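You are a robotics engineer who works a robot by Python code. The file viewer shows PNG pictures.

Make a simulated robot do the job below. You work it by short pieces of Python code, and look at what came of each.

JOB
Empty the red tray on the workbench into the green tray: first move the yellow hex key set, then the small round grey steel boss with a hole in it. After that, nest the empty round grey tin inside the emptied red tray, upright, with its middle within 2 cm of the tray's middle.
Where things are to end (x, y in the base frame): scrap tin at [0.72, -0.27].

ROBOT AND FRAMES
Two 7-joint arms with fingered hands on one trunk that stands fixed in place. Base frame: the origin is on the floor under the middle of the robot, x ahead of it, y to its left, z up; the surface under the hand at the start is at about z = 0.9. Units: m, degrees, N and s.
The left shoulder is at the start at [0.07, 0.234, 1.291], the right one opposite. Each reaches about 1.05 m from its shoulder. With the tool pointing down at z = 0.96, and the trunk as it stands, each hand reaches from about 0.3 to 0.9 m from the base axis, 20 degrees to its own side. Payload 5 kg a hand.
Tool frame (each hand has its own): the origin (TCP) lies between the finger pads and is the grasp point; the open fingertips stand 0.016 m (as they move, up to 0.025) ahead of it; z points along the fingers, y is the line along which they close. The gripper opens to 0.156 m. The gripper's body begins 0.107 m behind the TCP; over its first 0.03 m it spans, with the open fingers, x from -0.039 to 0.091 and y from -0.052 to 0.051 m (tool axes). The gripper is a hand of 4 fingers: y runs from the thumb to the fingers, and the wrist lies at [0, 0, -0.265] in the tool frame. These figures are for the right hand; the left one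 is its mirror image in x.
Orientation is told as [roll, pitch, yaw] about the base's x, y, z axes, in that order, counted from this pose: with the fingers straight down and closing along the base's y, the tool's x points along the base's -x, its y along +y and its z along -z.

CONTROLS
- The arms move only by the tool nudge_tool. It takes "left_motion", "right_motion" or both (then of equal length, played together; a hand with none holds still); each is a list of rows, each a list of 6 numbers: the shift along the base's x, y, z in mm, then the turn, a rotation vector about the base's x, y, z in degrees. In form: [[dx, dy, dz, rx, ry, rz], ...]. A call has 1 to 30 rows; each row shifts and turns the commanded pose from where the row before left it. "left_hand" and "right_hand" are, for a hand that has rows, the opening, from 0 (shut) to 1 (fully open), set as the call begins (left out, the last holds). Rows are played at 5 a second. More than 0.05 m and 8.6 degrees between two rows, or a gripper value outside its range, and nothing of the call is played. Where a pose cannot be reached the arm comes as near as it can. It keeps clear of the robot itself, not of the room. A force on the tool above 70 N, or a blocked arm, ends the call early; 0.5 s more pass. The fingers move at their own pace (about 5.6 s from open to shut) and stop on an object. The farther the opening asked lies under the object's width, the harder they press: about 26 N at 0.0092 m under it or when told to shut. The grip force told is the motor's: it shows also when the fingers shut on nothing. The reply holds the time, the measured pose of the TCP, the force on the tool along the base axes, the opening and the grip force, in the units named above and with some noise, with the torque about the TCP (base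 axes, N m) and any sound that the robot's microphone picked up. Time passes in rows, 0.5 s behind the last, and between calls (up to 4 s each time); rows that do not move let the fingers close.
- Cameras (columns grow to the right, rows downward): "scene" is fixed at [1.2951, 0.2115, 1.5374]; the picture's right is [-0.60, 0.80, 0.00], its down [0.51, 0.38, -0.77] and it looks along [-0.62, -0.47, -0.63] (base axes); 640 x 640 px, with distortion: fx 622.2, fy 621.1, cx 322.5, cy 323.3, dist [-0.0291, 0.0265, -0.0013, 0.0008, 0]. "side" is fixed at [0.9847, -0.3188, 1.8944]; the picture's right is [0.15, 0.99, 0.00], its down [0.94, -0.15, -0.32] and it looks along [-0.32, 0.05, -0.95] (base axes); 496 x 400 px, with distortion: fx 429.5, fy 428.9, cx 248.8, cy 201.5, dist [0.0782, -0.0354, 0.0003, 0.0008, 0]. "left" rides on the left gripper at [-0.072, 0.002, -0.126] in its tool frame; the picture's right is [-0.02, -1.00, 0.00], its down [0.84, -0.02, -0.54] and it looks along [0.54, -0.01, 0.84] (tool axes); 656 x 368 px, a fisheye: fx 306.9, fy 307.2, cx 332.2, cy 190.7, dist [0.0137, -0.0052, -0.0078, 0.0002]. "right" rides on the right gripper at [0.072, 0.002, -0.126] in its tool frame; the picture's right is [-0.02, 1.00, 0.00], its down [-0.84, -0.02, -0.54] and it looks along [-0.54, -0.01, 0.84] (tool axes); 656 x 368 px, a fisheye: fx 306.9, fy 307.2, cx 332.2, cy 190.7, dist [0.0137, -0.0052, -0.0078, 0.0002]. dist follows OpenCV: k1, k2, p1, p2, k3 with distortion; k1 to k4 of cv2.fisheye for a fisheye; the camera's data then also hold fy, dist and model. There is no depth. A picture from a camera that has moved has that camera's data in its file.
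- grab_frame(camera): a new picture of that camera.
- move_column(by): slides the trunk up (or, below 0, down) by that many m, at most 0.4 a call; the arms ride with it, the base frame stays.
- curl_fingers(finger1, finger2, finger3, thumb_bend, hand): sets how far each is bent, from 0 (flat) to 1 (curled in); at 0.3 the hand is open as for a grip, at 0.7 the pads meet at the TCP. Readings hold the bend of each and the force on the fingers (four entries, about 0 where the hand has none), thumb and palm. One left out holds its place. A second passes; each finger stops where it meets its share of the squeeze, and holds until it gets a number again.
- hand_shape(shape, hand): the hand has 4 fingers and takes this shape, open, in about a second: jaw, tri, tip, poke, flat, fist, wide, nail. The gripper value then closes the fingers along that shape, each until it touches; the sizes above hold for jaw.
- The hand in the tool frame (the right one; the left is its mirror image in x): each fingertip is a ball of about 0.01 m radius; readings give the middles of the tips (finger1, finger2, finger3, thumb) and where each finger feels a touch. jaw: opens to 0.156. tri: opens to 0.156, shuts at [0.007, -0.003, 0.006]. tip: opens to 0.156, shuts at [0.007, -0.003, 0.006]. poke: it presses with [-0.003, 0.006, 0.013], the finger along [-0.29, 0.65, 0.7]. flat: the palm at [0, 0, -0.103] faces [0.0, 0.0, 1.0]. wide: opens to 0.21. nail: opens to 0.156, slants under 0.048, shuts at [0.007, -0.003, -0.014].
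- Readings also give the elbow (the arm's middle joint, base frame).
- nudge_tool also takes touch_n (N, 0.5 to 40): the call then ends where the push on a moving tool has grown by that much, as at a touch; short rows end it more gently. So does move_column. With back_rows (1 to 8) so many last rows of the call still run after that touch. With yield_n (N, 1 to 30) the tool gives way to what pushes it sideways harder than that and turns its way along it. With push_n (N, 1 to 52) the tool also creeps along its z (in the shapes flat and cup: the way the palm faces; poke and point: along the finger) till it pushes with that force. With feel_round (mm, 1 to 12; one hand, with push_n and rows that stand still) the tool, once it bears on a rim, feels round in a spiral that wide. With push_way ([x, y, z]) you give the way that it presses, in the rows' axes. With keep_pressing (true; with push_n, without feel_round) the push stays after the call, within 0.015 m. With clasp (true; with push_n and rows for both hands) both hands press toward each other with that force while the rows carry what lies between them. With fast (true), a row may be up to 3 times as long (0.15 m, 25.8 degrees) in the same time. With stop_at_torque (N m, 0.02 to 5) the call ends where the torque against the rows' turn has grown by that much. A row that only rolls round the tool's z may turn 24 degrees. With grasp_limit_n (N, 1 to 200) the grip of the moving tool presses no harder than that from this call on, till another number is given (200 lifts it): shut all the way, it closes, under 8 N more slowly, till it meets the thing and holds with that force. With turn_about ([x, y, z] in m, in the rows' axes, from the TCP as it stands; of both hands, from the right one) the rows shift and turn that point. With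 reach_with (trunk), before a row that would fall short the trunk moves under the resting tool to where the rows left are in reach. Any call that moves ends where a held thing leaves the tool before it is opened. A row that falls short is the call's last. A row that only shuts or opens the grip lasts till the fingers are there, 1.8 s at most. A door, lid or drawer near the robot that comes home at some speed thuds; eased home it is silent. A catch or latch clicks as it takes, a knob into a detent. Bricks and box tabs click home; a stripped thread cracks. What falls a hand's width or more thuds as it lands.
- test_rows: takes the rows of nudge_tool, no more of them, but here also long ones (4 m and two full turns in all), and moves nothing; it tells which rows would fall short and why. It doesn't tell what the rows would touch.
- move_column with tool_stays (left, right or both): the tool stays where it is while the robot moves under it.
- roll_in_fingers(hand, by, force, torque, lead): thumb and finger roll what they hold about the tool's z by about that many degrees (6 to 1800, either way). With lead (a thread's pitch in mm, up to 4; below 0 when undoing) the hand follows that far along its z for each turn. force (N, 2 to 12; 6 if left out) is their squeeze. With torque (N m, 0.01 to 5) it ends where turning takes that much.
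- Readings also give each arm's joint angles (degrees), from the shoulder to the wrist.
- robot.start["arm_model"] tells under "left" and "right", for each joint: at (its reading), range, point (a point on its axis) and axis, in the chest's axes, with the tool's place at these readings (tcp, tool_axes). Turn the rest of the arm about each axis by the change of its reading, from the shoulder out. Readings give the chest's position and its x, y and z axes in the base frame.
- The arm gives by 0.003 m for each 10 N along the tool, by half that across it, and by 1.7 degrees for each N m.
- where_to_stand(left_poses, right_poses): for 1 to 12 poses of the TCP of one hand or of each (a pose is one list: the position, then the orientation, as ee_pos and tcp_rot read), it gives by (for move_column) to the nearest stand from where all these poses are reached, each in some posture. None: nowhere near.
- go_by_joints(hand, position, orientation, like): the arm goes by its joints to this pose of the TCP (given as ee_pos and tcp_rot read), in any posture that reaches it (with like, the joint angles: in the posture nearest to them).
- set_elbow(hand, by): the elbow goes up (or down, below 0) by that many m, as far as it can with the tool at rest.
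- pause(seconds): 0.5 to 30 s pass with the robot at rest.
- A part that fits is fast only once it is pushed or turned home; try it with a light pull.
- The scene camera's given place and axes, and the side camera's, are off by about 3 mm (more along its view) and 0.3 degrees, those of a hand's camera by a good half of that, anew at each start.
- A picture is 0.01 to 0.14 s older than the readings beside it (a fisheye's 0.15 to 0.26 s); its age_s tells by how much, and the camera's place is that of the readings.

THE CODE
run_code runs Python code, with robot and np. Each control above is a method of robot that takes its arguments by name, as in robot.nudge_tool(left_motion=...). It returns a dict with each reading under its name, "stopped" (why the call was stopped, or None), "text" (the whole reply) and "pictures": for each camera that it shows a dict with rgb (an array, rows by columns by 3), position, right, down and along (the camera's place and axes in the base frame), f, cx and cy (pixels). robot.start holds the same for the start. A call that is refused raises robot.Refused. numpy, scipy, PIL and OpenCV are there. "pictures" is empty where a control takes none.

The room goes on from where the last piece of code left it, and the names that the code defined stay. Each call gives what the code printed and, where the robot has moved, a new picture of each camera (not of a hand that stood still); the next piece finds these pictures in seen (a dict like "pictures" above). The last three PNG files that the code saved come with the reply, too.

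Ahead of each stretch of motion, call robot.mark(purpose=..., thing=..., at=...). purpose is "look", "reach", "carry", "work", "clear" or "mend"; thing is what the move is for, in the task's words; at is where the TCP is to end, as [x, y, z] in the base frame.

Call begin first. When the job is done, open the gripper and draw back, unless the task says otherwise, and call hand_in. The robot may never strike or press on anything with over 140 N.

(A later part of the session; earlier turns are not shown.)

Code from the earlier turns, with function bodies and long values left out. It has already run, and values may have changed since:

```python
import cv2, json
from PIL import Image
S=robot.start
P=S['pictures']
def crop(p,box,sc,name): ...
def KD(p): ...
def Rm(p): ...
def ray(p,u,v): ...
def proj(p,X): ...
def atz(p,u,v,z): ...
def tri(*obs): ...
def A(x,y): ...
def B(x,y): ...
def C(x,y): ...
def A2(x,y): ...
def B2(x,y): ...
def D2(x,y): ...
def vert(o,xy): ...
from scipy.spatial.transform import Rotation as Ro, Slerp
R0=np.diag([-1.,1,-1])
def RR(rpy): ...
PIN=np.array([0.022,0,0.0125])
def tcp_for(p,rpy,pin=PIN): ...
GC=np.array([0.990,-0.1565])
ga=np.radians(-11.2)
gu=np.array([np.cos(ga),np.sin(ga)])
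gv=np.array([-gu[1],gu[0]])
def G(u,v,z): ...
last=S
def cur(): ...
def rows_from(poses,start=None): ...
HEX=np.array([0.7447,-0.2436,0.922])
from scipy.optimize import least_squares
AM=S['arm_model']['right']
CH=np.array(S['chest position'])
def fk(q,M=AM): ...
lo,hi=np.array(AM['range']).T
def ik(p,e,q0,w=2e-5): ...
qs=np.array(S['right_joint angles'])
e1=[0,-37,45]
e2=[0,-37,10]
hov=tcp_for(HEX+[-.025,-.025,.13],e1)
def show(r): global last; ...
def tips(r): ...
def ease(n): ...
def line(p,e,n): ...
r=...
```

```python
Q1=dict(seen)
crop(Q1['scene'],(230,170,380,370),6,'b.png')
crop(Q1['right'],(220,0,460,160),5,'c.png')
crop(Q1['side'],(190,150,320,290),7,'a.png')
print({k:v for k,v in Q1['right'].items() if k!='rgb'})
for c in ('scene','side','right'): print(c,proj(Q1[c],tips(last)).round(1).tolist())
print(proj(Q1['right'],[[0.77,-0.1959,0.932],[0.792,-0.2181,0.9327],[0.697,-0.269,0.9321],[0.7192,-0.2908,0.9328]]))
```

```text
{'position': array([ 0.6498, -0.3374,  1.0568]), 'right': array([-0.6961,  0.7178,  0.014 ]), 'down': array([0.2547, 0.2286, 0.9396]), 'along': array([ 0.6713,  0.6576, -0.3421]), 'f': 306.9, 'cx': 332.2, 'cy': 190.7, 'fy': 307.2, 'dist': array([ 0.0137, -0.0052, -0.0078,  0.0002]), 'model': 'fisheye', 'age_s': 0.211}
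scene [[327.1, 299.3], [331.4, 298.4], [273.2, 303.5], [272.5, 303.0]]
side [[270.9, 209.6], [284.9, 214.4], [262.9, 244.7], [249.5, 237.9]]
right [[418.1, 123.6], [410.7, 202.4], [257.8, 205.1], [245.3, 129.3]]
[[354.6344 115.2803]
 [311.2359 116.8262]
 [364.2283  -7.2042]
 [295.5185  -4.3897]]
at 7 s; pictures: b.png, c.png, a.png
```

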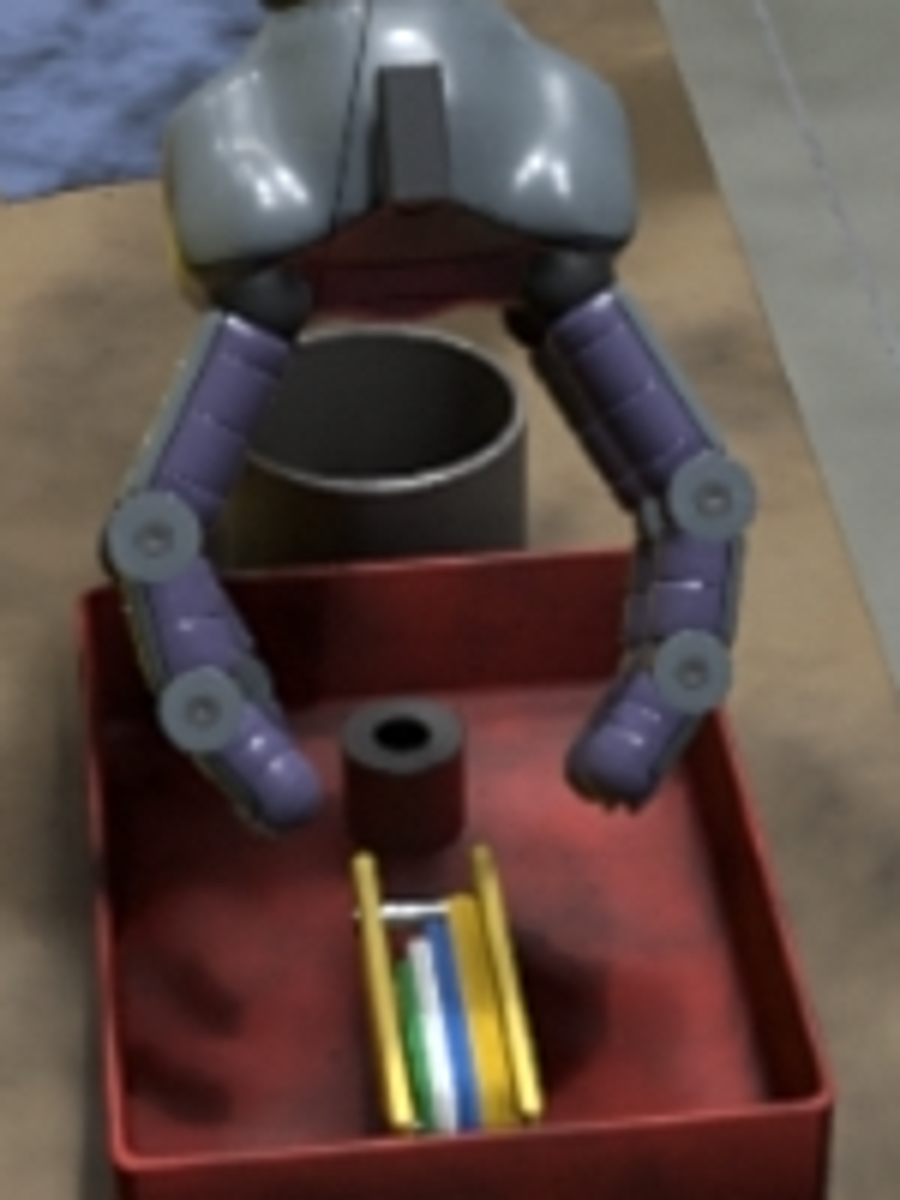

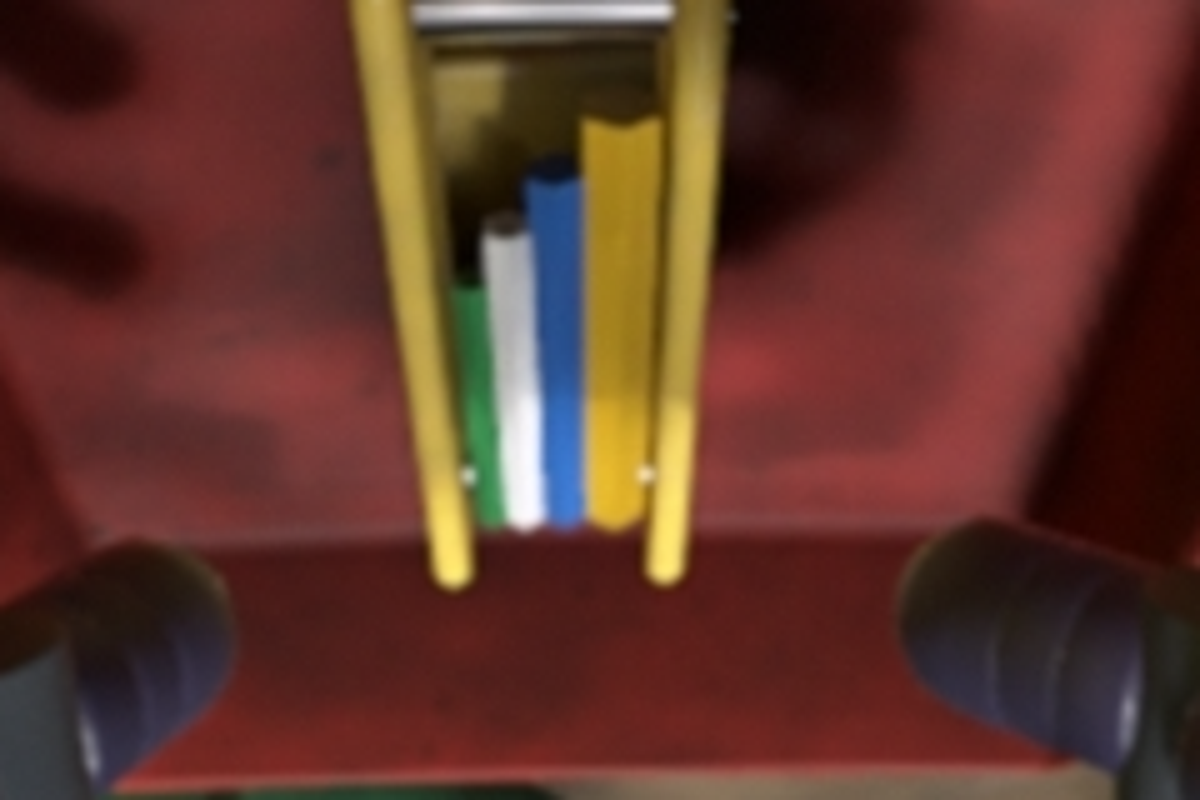

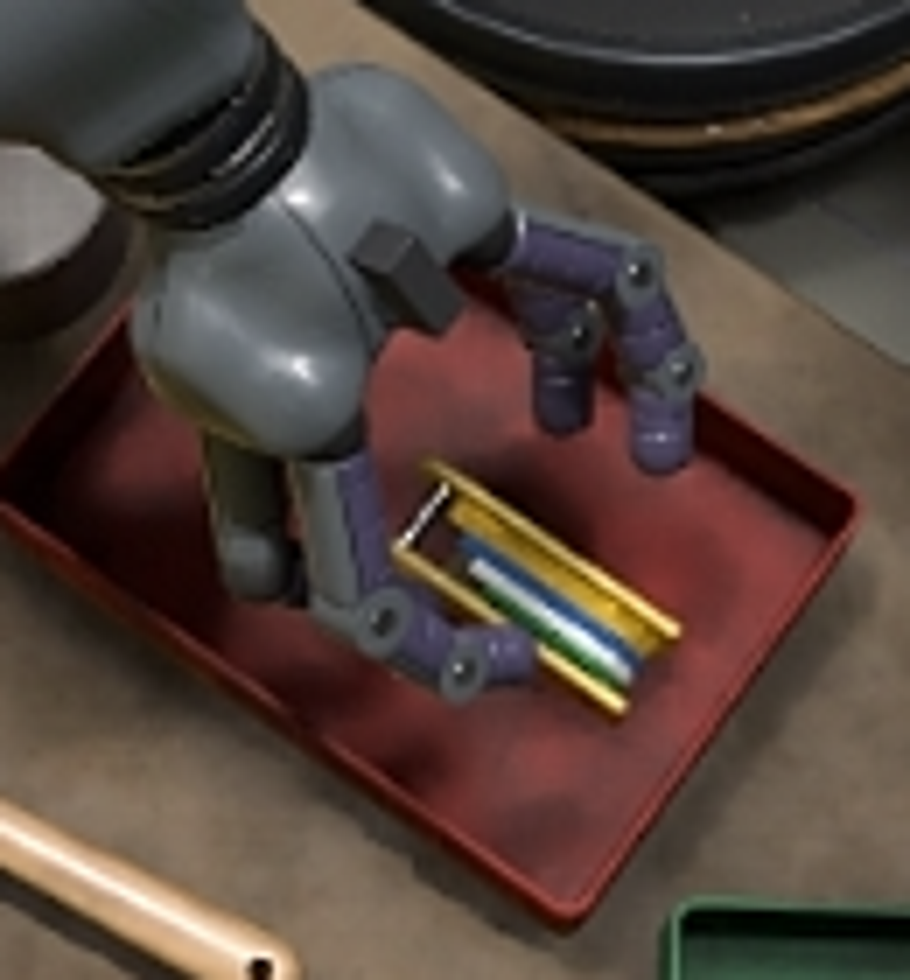

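```python
PIN=np.array([0.022,0,0.006])
def tcp_for(p,rpy,pin=None): return np.array(p)-RR(rpy)@(PIN if pin is None else pin)
def E(x,y): return (Q1['right'],220+(x+.5)/5-.5,(y+.5)/5-.5)
print(*tri(E(666,572),C(338,68),B(592,874),A(821,602)))
print(*tri(E(453,577),C(420,8),B(461,882),A(775,668)))
print('floor corner',*tri(E(1015,520),C(118,135)))
print('green near corners',*tri((Q1['right'],358,176),A2(655,121),B2(1026,347)))
HEX=np.array([0.7458,-0.2430,0.9222])
for t in (40,42,44):
  for u in (-0.003,0.005,0.012):
    e1=[0,-t,45]; e2=[0,-t,-4]
    ps=[(tcp_for(HEX,e1),e1),(tcp_for(HEX+[0,0,.08],e1),e1),(tcp_for(G(u,0,1.0),e2),e2),(tcp_for(G(u,0,.918),e2),e2)]
    r=robot.test_rows(right_motion=rows_from(ps))
    w=ps[-1][0]+RR(e2)@[0,0,-.265]
    print(t,u,np.linalg.norm(w-[0.07,-.234,1.29]).round(3),ik(*ps[-1],np.array([75,16,-67,27,-112,47,89.]))[0].round(0),r['text'].split('\n')[0])
```

```text
[ 0.7701 -0.1963  0.9314] [0.9816196880590778, 2.3451192923491764, 2.4705363785419574, 1.945443772230112]
[ 0.7919 -0.2185  0.9319] [0.6681919036420596, 1.9907353783696164, 1.9792781227229816, 1.2421240815132117]
floor corner [ 0.7414 -0.1466  0.9111] [2.5876106293609347, 2.587610629361106]
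green near corners [ 0.8805 -0.0573  0.9179] [12.427209441880105, 13.909790023415297, 11.819929751758176]
40 -0.003 0.78 [  76.    0.  -23.    7. -164.   43.  100.] every row is in reach
40 0.005 0.787 [  76.    0.  -23.    7. -164.   42.  100.] right hand would fall short: row 4 (row 4: joint 5 at its end (1 is at the shoulder); short by 0.041 m and 0.0 degrees; another posture of the arm reaches the last pose; with reach_with the robot looks for a place from which the rows are in reach)
40 0.012 0.794 [  76.    0.  -22.    7. -164.   41.   99.] right hand would fall short: row 3, 4 (row 3: the arm is stretched; short by 0.005 m and 1.0 degrees; the last pose is in reach with the trunk moved by -0.05 m; with reach_with the robot looks for a place from which the rows are in reach)
42 -0.003 0.774 [  77.    5.  -72.   12. -120.   40.  107.] every row is in reach
42 0.005 0.781 [  75.    0.  -24.    7. -164.   40.  100.] right hand would fall short: row 4 (row 4: joint 5 at its end (1 is at the shoulder); short by 0.009 m and 0.0 degrees; another posture of the arm reaches the last pose; with reach_with the robot looks for a place from which the rows are in reach)
42 0.012 0.788 [  75.    0.  -23.    7. -164.   40.  100.] right hand would fall short: row 4 (row 4: joint 5 at its end (1 is at the shoulder); short by 0.05 m and 0.0 degrees; another posture of the arm reaches the last pose; with reach_with the robot looks for a place from which the rows are in reach)
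44 -0.003 0.768 [  76.    8.  -74.   20. -124.   40.  113.] every row is in reach
44 0.005 0.775 [  77.    3.  -72.    9. -120.   37.  106.] every row is in reach
44 0.012 0.782 [  75.    0.  -24.    7. -164.   38.  101.] right hand would fall short: row 4 (row 4: joint 5 at its end (1 is at the shoulder); short by 0.01 m and 0.0 degrees; another posture of the arm reaches the last pose; with reach_with the robot looks for a place from which the rows are in reach)
at 7 s; pictures: scene, side
```

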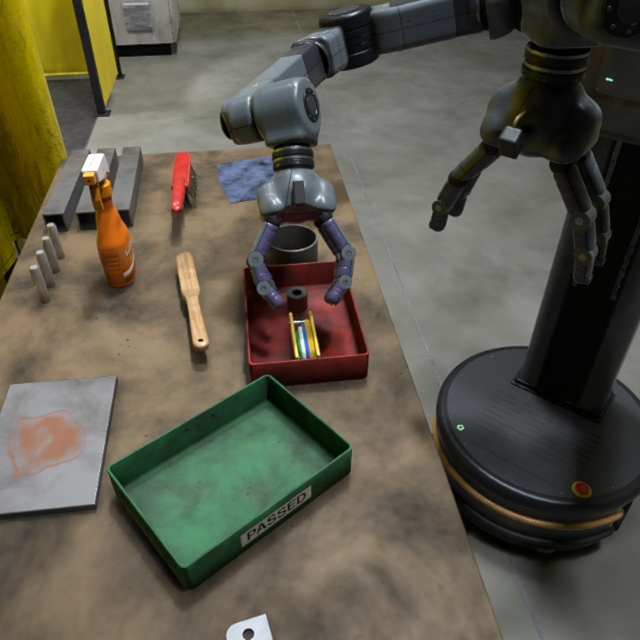

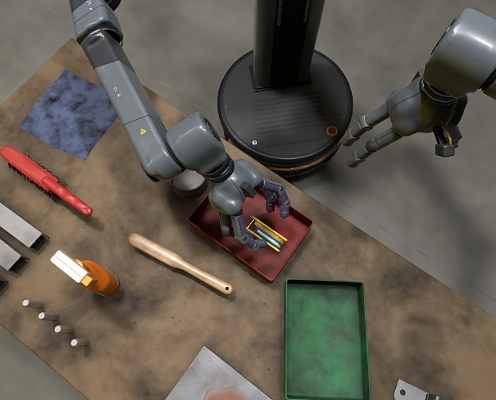

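```python
e1=[0,-43,45.0]
HEX=np.array([0.7456,-0.2430,0.9225])
def pin_now():
    p,e=cur(); return p+RR(e)@PIN
def pline(p,e,n):
    p0=pin_now(); e0=cur()[1]; out=[]
    for s in ease(n):
        ee=e0+(np.array(e)-e0)*s; out.append((tcp_for(p0+(np.array(p)-p0)*s,ee),ee))
    return out
def fl(v): return [float(x) for x in v]
robot.mark(purpose='reach',thing='yellow hex key set',at=fl(tcp_for(HEX,e1)))
r=robot.nudge_tool(right_motion=rows_from(pline(HEX,e1,10)),right_hand=0.050/0.156,touch_n=6); show(r)
```

```text
stopped: None t 9.9
  ee_pos [0.7547, -0.2345, 0.9419]
  tcp_rot [-0.3, -42.6, 45.1]
  wrist_force [0.2, 0.9, -0.2]
  torque [0.01, 0.0, -0.01]
  opening 0.0492
  gripper_force 0.0
  finger forces [0.0, 0.0, 0.0, 0.1, 0.1, 0.0]
  fingertips [[0.0217, 0.033, 0.0062], [-0.022, 0.0342, 0.0066], [-0.0221, -0.0336, 0.0065], [0.0224, -0.0346, 0.0057]]
  joint angles [50.0, 59.6, -59.4, 82.0, -83.3, 45.8, 51.7]
  chest [0.0002, -0.0001, 1.2897]
  tips base [[0.7231, -0.2195, 0.9225], [0.7452, -0.1957, 0.9518], [0.793, -0.2437, 0.9522], [0.7702, -0.268, 0.9227]]
  > right joints allow a turn about the tool's z of: [120.0, -220.0]
at 10 s; pictures: scene, right, side
```

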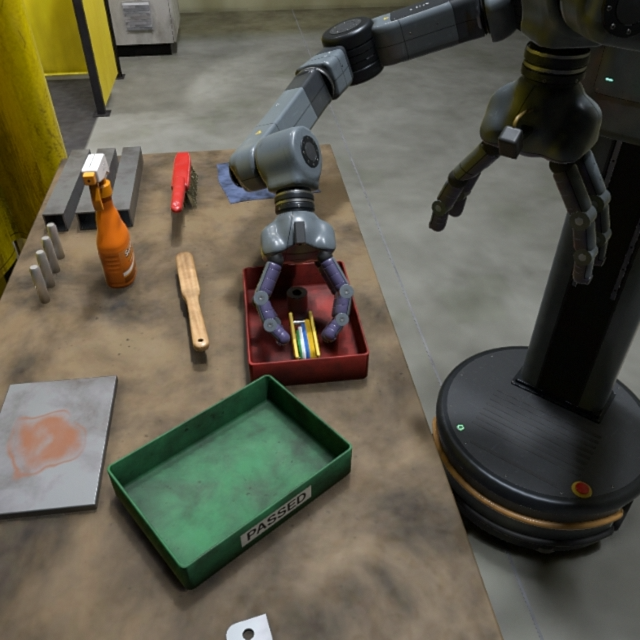

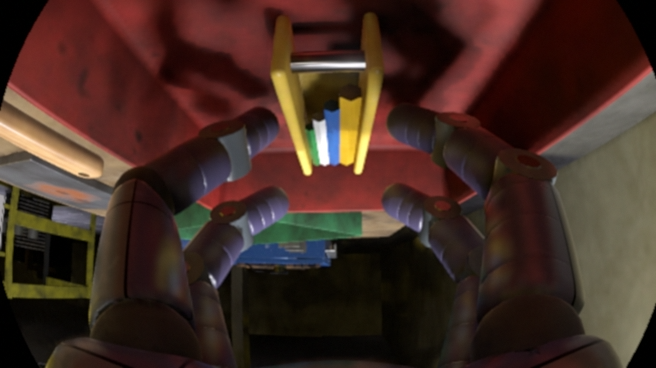

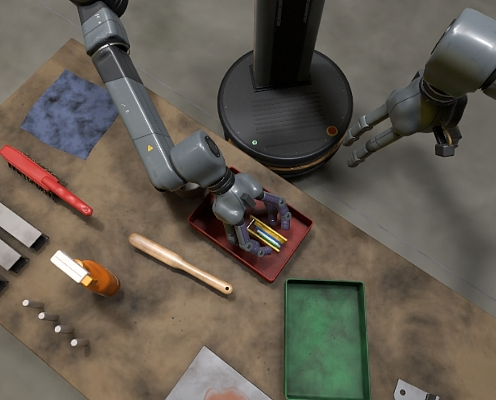

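```python
Q2=dict(seen)
Z=[[0.]*6]
r=robot.nudge_tool(right_motion=Z*5,right_hand=0.023/0.156); show(r)
```

```text
stopped: None t 11.8
  ee_pos [0.7548, -0.2342, 0.9421]
  tcp_rot [-0.3, -42.6, 45.1]
  wrist_force [-0.1, 0.1, 0.5]
  torque [-0.02, -0.04, -0.04]
  opening 0.0268
  gripper_force 12.5
  finger forces [14.0, 0.0, 0.1, 0.0, 13.9, 0.0]
  fingertips [[0.022, 0.0256, 0.0058], [-0.0215, 0.0078, 0.0011], [-0.0228, -0.0083, 0.0021], [0.0222, -0.0247, 0.006]]
  joint angles [50.0, 59.6, -59.4, 82.1, -83.3, 45.7, 51.8]
  chest [0.0002, -0.0, 1.2897]
  tips base [[0.7281, -0.2248, 0.9228], [0.761, -0.2169, 0.9558], [0.7735, -0.2272, 0.956], [0.7636, -0.2604, 0.9228]]
  > right joints allow a turn about the tool's z of: [120.0, -220.0]
at 12 s; pictures: scene, right, side
```

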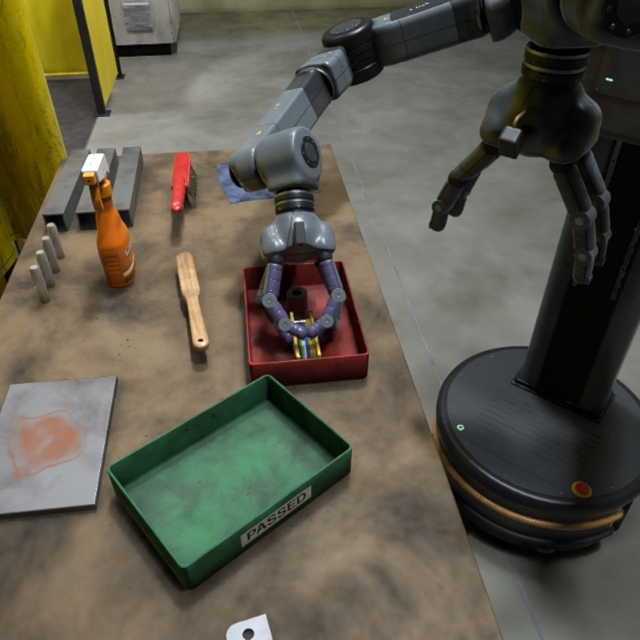

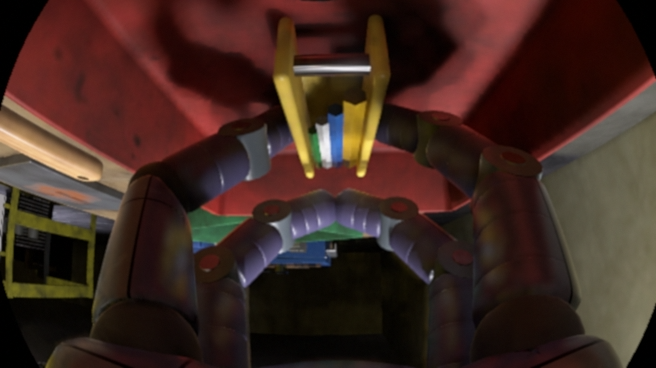

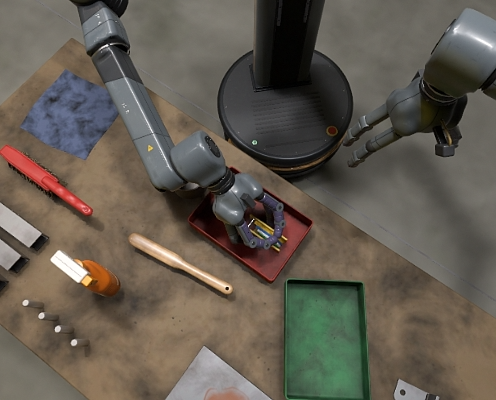

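```python
Q3=dict(seen); grip_hex=pin_now().copy(); print(grip_hex)
e2=[0,-43,-5]
HEXT=G(0.002,0,grip_hex[2])
robot.mark(purpose='carry',thing='yellow hex key set',at=fl(tcp_for(HEXT,e2)))
r=robot.nudge_tool(right_motion=rows_from(pline(grip_hex+[0.003,0.003,0.065],e1,6))); show(r)
```

```text
[ 0.7463 -0.2428  0.9228]
stopped: None t 13.4
  ee_pos [0.7564, -0.2321, 1.0078]
  tcp_rot [0.5, -43.2, 44.5]
  wrist_force [-0.6, -0.5, -1.8]
  torque [0.04, 0.0, 0.0]
  opening 0.0269
  gripper_force 12.3
  finger forces [11.6, 0.0, 0.1, 0.0, 11.7, 0.1]
  fingertips [[0.022, 0.0256, 0.0058], [-0.0215, 0.0078, 0.0011], [-0.0214, -0.0087, 0.0011], [0.0226, -0.0253, 0.0067]]
  joint angles [54.4, 61.1, -57.6, 84.7, -83.5, 51.0, 55.9]
  chest [0.0003, -0.0001, 1.2897]
  tips base [[0.7297, -0.2224, 0.9887], [0.7626, -0.215, 1.0218], [0.7742, -0.2268, 1.0216], [0.7657, -0.2583, 0.9873]]
  > right joints allow a turn about the tool's z of: [110.0, -220.0]
at 13 s; pictures: scene, right, side
```

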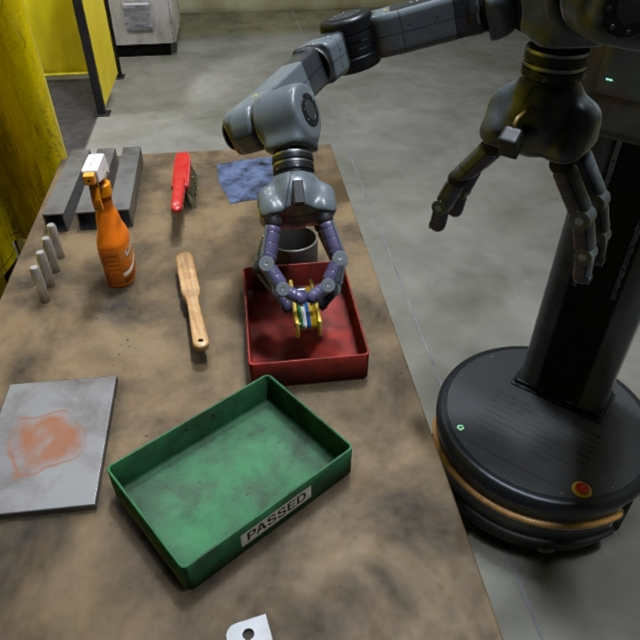

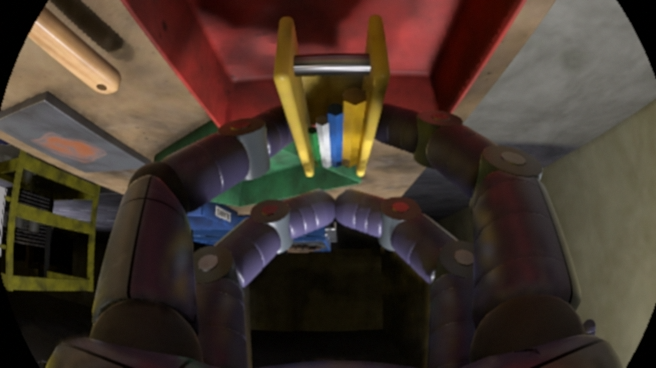

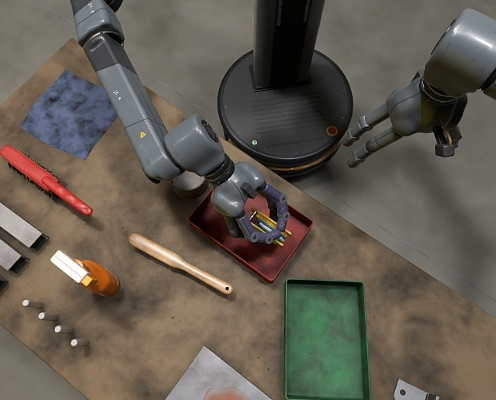

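```python
def arc(p,e,n,h):
    ps=pline(p,e,n); return [(q+np.array([0,0,h*np.sin(np.pi*s)]),ee) for (q,ee),s in zip(ps,ease(n))]
rows=rows_from(arc(G(0.002,0,0.982),e2,13,0.012))
t=robot.test_rows(right_motion=rows)['text']; print(t)
if t.startswith('every'):
    r=robot.nudge_tool(right_motion=rows); show(r)
    print(pin_now(),HEXT)
```

```text
every row is in reach
right fingertips at the last pose, as now bent (base frame): [[0.994, -0.132, 0.981], [1.021, -0.151, 1.015], [1.019, -0.168, 1.015], [0.989, -0.182, 0.982]]
stopped: None t 16.5
  ee_pos [1.0037, -0.1578, 1.0006]
  tcp_rot [-0.4, -42.9, -4.3]
  wrist_force [0.3, 0.3, -1.7]
  torque [0.0, -0.07, 0.03]
  opening 0.0269
  gripper_force 11.8
  finger forces [11.6, 0.1, 0.0, 0.1, 11.6, 0.0]
  fingertips [[0.022, 0.0256, 0.0058], [-0.0215, 0.0078, 0.0011], [-0.0226, -0.0089, 0.0012], [0.0226, -0.0253, 0.0067]]
  joint angles [79.3, 9.8, -67.1, 23.4, -128.8, 47.7, 112.5]
  chest [0.0005, -0.0002, 1.2899]
  tips base [[0.9936, -0.1314, 0.9812], [1.0208, -0.1513, 1.0144], [1.0203, -0.168, 1.0152], [0.9897, -0.1822, 0.9804]]
  > right joints allow a turn about the tool's z of: [60.0, -280.0]
[ 0.9917 -0.1569  0.9812] [ 0.992  -0.1569  0.9228]
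at 16 s; pictures: scene, right, side
```

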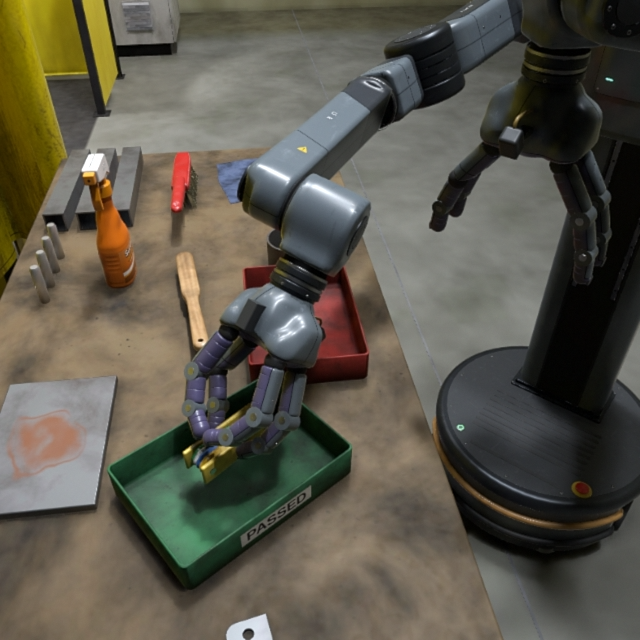

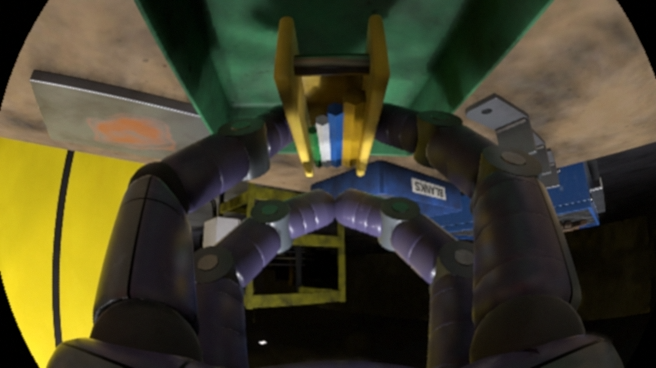

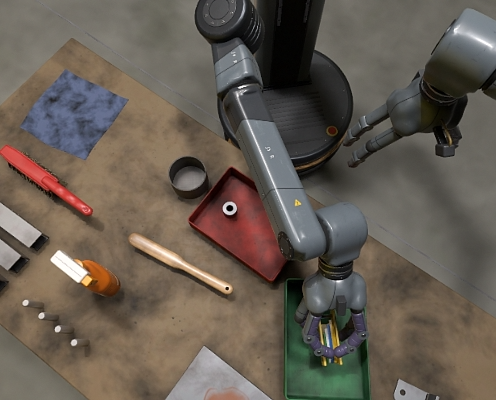

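```python
Q4=dict(seen)
def overlay(p,polys,name,sc=2,box=None):
    im=cv2.resize(p['rgb'],None,fx=sc,fy=sc,interpolation=cv2.INTER_CUBIC)
    im=(255*(im/255.)**0.7).astype(np.uint8)
    for X in polys:
        for u,v in proj(p,X): 
            if abs(u)<2000 and abs(v)<2000: cv2.circle(im,(int(round((u+.5)*sc-.5)),int(round((v+.5)*sc-.5))),1,(0,255,255),-1)
    im=Image.fromarray(im)
    if box: im=im.crop([b*sc for b in box])
    im.save(name)
def loop(c,n=30): return np.vstack([np.linspace(c[i],c[(i+1)%len(c)],n) for i in range(len(c))])
grim=loop([G(-.1185,-.0835,.948),G(.1185,-.0835,.948),G(.1185,.0835,.948),G(-.1185,.0835,.948)])
overlay(Q4['right'],[grim],'a.png'); overlay(P['scene'],[grim],'b.png',4,(95,360,375,600)); overlay(P['side'],[grim],'c.png',6,(270,265,400,400))
```

```text
at 16 s; pictures: a.png, b.png, c.png
```

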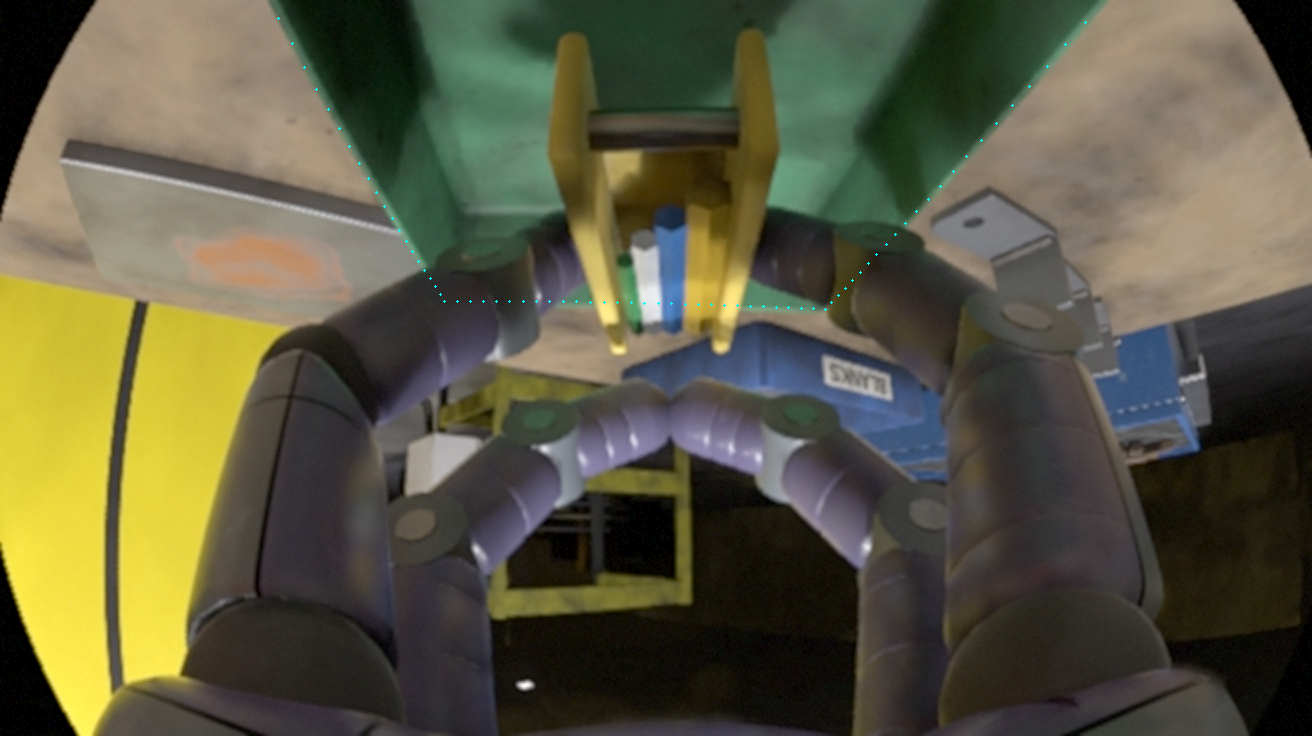

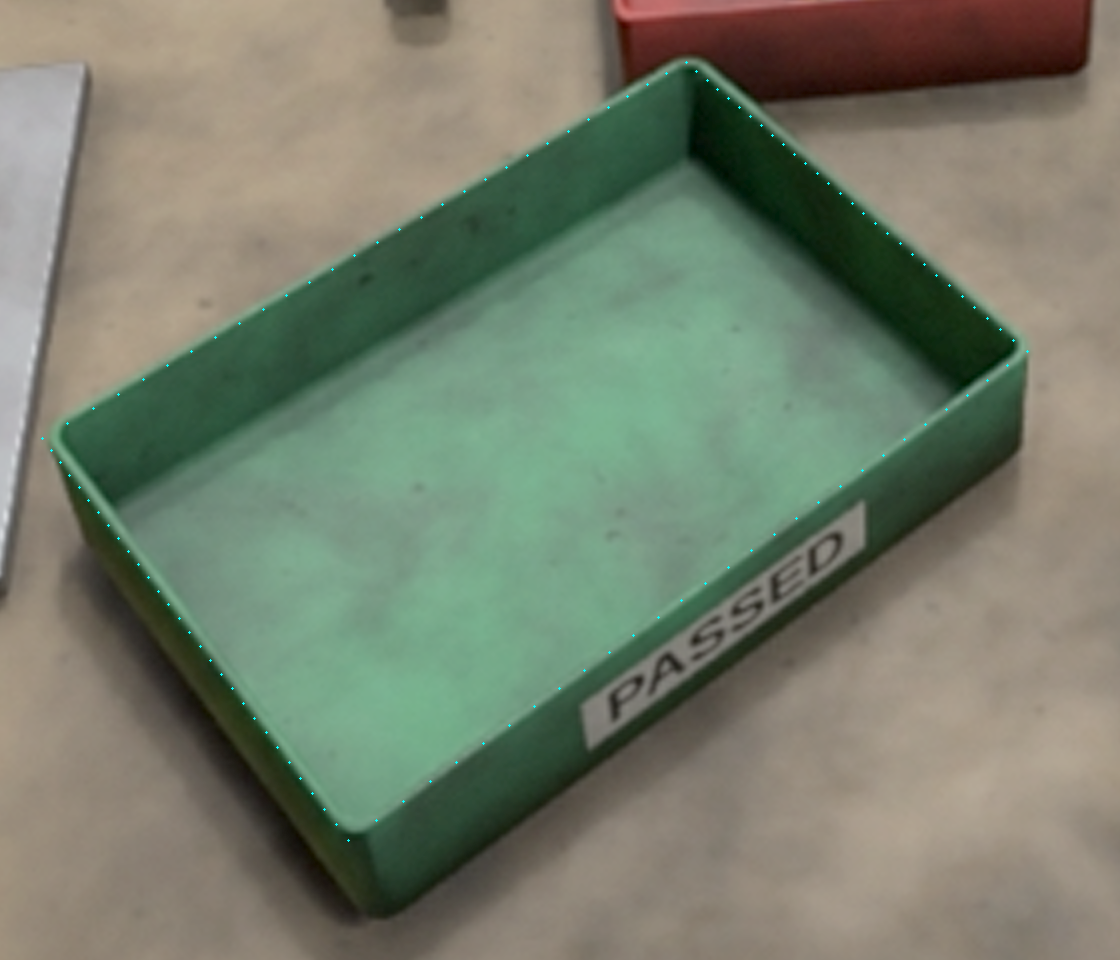

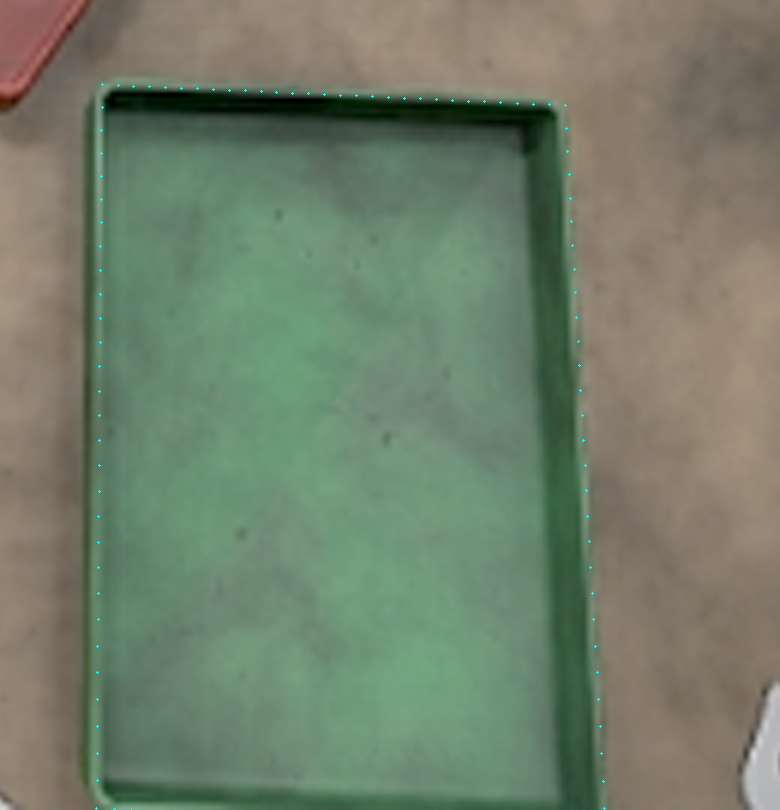

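```python
r=robot.move_column(by=-0.0605,touch_n=3); show(r); print(pin_now())
```

```text
stopped: the force on the tool changed by as much as was asked; the commanded pose is now the measured one t 21.1
  ee_pos [1.0043, -0.1574, 0.9421]
  tcp_rot [-0.5, -42.8, -4.3]
  wrist_force [-0.8, -0.5, -1.1]
  torque [-0.04, 0.02, 0.02]
  opening 0.0259
  gripper_force 10.8
  finger forces [11.2, 0.0, 0.0, 0.0, 11.1, 0.0]
  fingertips [[0.022, 0.0256, 0.0058], [-0.0222, 0.0082, 0.0021], [-0.0223, -0.0092, 0.0013], [0.0226, -0.0253, 0.0067]]
  joint angles [79.5, 9.7, -68.0, 23.1, -128.0, 47.6, 112.4]
  chest [0.0002, -0.0009, 1.2321]
  tips base [[0.9942, -0.131, 0.9227], [1.0226, -0.1506, 0.9556], [1.0208, -0.1679, 0.9564], [0.9903, -0.1818, 0.922]]
  > stopped: the force on the tool changed by as much as was asked; the commanded pose is now the measured one
[ 0.9923 -0.1565  0.9228]
at 21 s; pictures: scene, right, left, side
```

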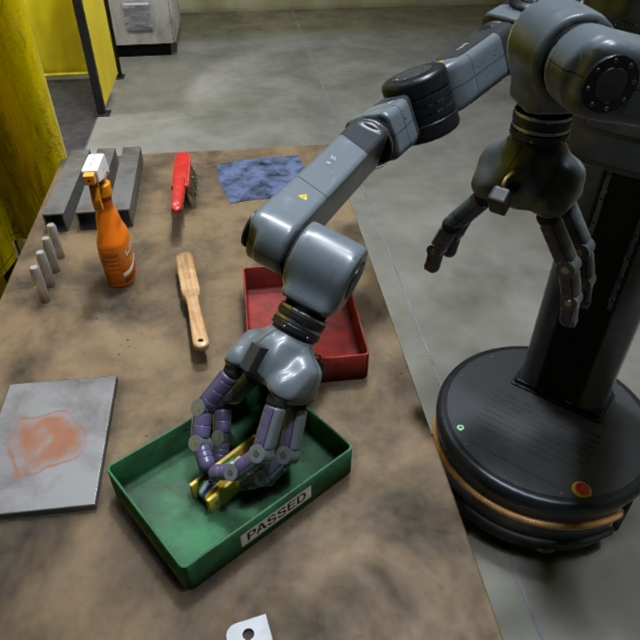

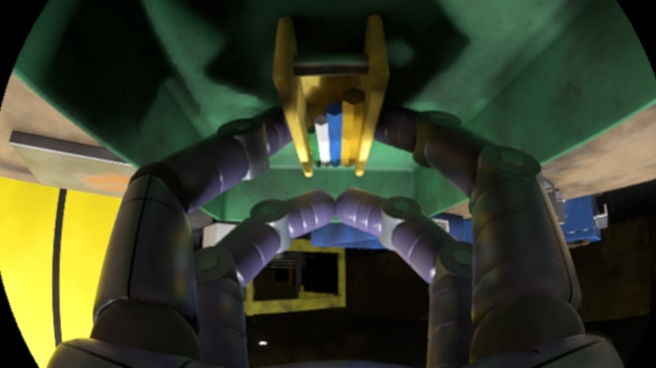

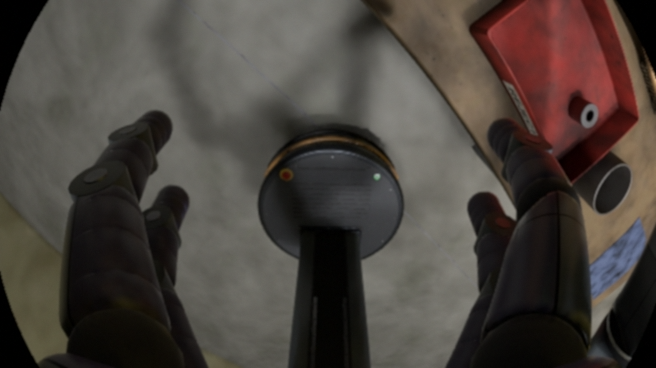

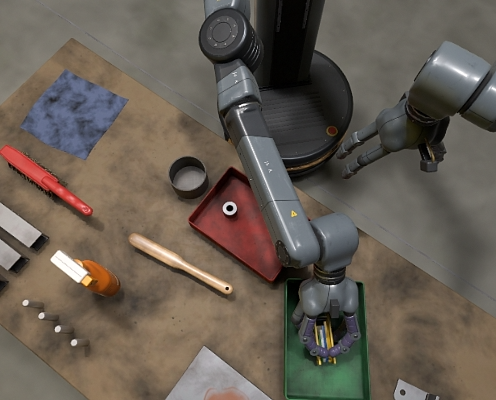

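```python
def via(pts,e,n,rad=0.035,turn=(0.12,0.9)):
    pts=[pin_now()]+[np.array(p,float) for p in pts]; e0=cur()[1]
    d=[pts[0]]
    for i in range(1,len(pts)-1):
        a,b,c=pts[i-1:i+2]; la=np.linalg.norm(a-b); lc=np.linalg.norm(c-b)
        A_=b+(a-b)/la*min(rad,la/2); C_=b+(c-b)/lc*min(rad,lc/2)
        d+=[(1-t)**2*A_+2*t*(1-t)*b+t*t*C_ for t in np.linspace(0,1,15)]
    d=np.array(d+[pts[-1]]); L=np.r_[0,np.cumsum(np.linalg.norm(np.diff(d,axis=0),axis=1))]; L/=L[-1]
    out=[]
    for s in ease(n):
        p=np.array([np.interp(s,L,d[:,k]) for k in range(3)])
        w=np.clip((s-turn[0])/(turn[1]-turn[0]),0,1); ee=e0+(np.array(e)-e0)*w
        out.append((tcp_for(p,ee),ee))
    return out
def go(poses,**kw):
    rows=rows_from(poses); a=np.array(rows)
    print('max step',np.linalg.norm(a[:,:3],axis=1).max().round(1),np.linalg.norm(a[:,3:],axis=1).max().round(1))
    t=robot.test_rows(right_motion=rows)['text']
    if not t.startswith('every'): print(t); raise RuntimeError('not in reach')
    r=robot.nudge_tool(right_motion=rows,**kw); show(r); print('pin',pin_now()); return r
BOSS=np.array([0.6735,-0.3142,0.9255]); e3=[0,-33,45]
robot.mark(purpose='clear',thing='yellow hex key set',at=fl(cur()[0]))
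r=robot.nudge_tool(right_motion=Z*4,right_hand=0.048/0.156); show(r)
assert r['stopped'] is None and r['right_opening']>0.042 and max(r['right_finger forces'])<1
robot.mark(purpose='reach',thing='small round grey steel boss',at=fl(tcp_for(BOSS,e3)))
p=pin_now()
r=go(via([p+[-.012,.001,.078],BOSS+[0.01,0.006,.078],BOSS+[0,0,.05]],e3,18))
```

```text
stopped: None t 22.9
  ee_pos [1.0043, -0.1575, 0.9425]
  tcp_rot [-0.5, -43.0, -4.3]
  wrist_force [-0.3, 0.1, -0.8]
  torque [-0.02, 0.01, 0.04]
  opening 0.0472
  gripper_force 0.0
  finger forces [0.1, 0.0, 0.1, 0.1, 0.0, 0.0]
  fingertips [[0.0222, 0.0322, 0.0077], [-0.0222, 0.0324, 0.0063], [-0.0222, -0.0332, 0.0065], [0.0219, -0.0336, 0.0069]]
  joint angles [79.6, 9.7, -68.0, 23.1, -128.0, 47.5, 112.4]
  chest [-0.0, -0.0009, 1.2322]
  tips base [[0.9959, -0.1246, 0.9215], [1.0274, -0.1268, 0.9528], [1.0222, -0.1922, 0.9531], [0.9903, -0.1902, 0.9227]]
  > right joints allow a turn about the tool's z of: [60.0, -280.0]
max step 32.1 4.9
stopped: None t 26.8
  ee_pos [0.6829, -0.3042, 0.9913]
  tcp_rot [-0.1, -33.0, 45.1]
  wrist_force [-1.2, 0.6, 0.1]
  torque [0.0, 0.0, -0.01]
  opening 0.0472
  gripper_force 0.0
  finger forces [0.0, 0.0, 0.1, 0.0, 0.0, 0.0]
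  fingertips [[0.0222, 0.0322, 0.0077], [-0.0222, 0.0324, 0.0063], [-0.0222, -0.0332, 0.0065], [0.0219, -0.0336, 0.0069]]
  joint angles [58.3, 73.3, -57.2, 93.3, -82.0, 63.7, 58.5]
  chest [-0.0, -0.0012, 1.2322]
  tips base [[0.6499, -0.2917, 0.9727], [0.6755, -0.2657, 0.9981], [0.722, -0.312, 0.998], [0.6964, -0.3383, 0.9736]]
  > right joints allow a turn about the tool's z of: [110.0, -230.0]
pin [ 0.6722 -0.315   0.9743]
at 27 s; pictures: scene, right, side
```

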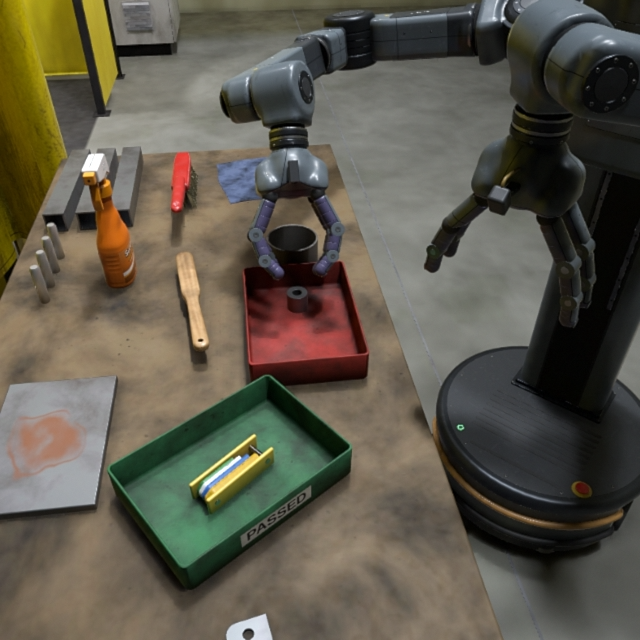

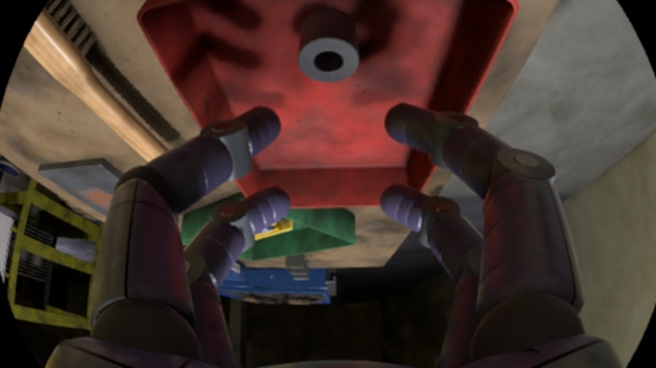

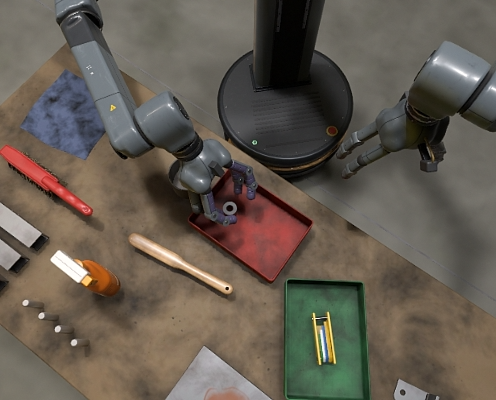

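```python
Q5=dict(seen)
def circ(c,r,z,n=40):
    a=np.linspace(0,2*np.pi,n,endpoint=False); return np.c_[c[0]+r*np.cos(a),c[1]+r*np.sin(a),np.full(n,z)]
print(*tri((Q5['right'],328.3,61.5),A(479,409),B(462,494),C(615,502)))
print(*tri((Q5['right'],328.3,61.5),C(615,502)))
overlay(Q5['right'],[circ(BOSS,.0165,.935),circ(BOSS,.0165,.907)],'a.png',6,(250,0,420,150))
for uv in [(255,436),(272,448),(191,484),(207,499)]:
    X=atz(Q5['scene'],*uv,0.932); print(X,(X[:2]-GC)@gu,(X[:2]-GC)@gv)
for uv in [(313,312),(328,312),(319,364),(335,363)]:
    X=atz(Q5['side'],*uv,0.932); print(X,(X[:2]-GC)@gu,(X[:2]-GC)@gv)
```

```text
[ 0.6728 -0.3152  0.9334] [0.9560164961590403, 0.9602239278375659, 2.7460502379283955, 2.8616357180187486]
[ 0.6745 -0.3157  0.9319] [1.150262873964621, 1.150262873964852]
[ 0.9371 -0.1657  0.932 ] -0.050108047950689544 -0.0192601901310265
[ 0.9388 -0.1361  0.932 ] -0.05422848169982673 0.010043436044655237
[ 1.0368 -0.1766  0.932 ] 0.04983472245412107 -0.010641889206746746
[ 1.0402 -0.1469  0.932 ] 0.0473585767465684 0.019129922387168093
[ 0.9343 -0.1705  0.932 ] -0.0518949100532014 -0.024546412034680283
[ 0.9391 -0.1386  0.932 ] -0.053383681652122685 0.007707208611330727
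[ 1.0378 -0.1799  0.932 ] 0.05143491982216175 -0.013695505546970764
[ 1.0408 -0.1468  0.932 ] 0.047916971128095044 0.01936382094086056
at 27 s; pictures: a.png
```

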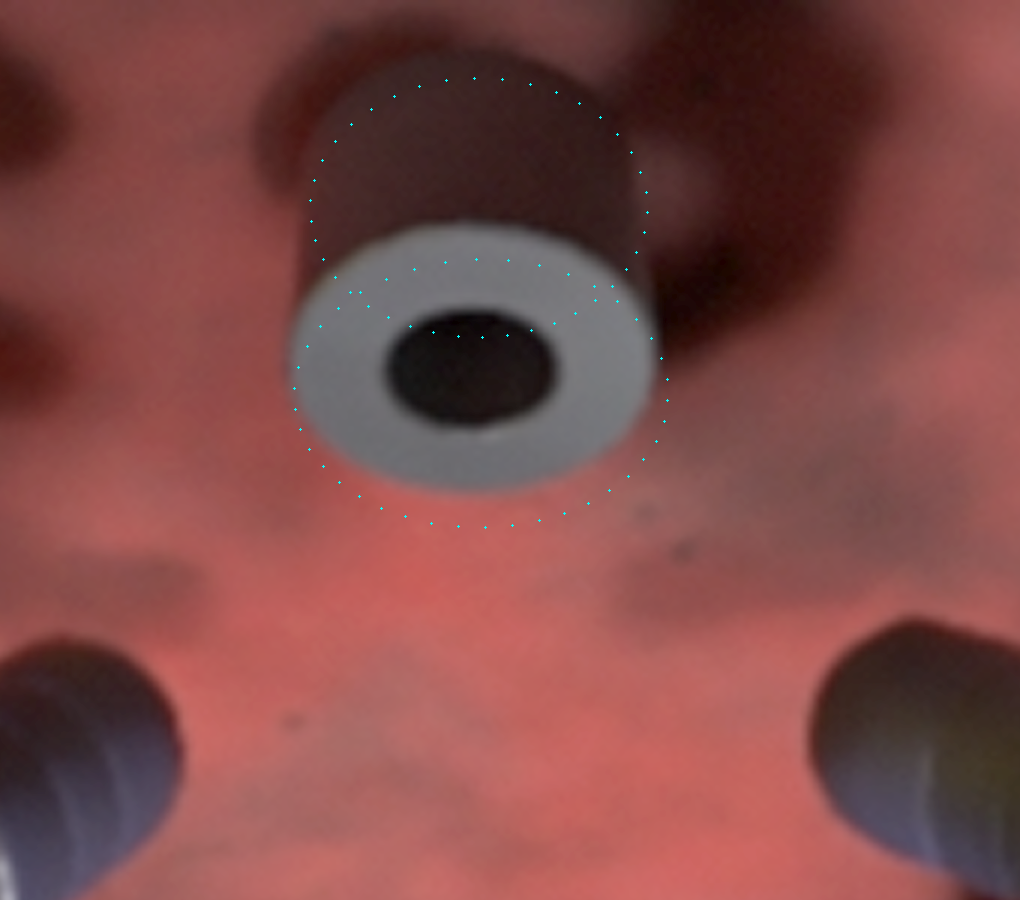

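```python
BOSS=np.array([0.6729,-0.3154,0.9235])
robot.mark(purpose='reach',thing='small round grey steel boss',at=fl(tcp_for(BOSS,e3)))
r=go(pline(BOSS,e3,7),touch_n=6)
```

```text
max step 9.9 0.0
stopped: None t 29.2
  ee_pos [0.6841, -0.3037, 0.9412]
  tcp_rot [-0.1, -33.0, 45.1]
  wrist_force [0.6, 0.5, 0.9]
  torque [0.0, 0.02, -0.02]
  opening 0.0472
  gripper_force 0.1
  finger forces [0.0, 0.1, 0.1, 0.0, 0.0, 0.0]
  fingertips [[0.0222, 0.0322, 0.0077], [-0.0222, 0.0324, 0.0063], [-0.0222, -0.0332, 0.0065], [0.0219, -0.0336, 0.0069]]
  joint angles [54.3, 72.7, -58.7, 92.2, -82.5, 58.6, 56.4]
  chest [-0.0, -0.0011, 1.2322]
  tips base [[0.6511, -0.2912, 0.9226], [0.6767, -0.2652, 0.948], [0.7232, -0.3115, 0.9479], [0.6976, -0.3378, 0.9235]]
  > right joints allow a turn about the tool's z of: [110.0, -220.0]
pin [ 0.6734 -0.3145  0.9242]
at 29 s; pictures: scene, right, side
```

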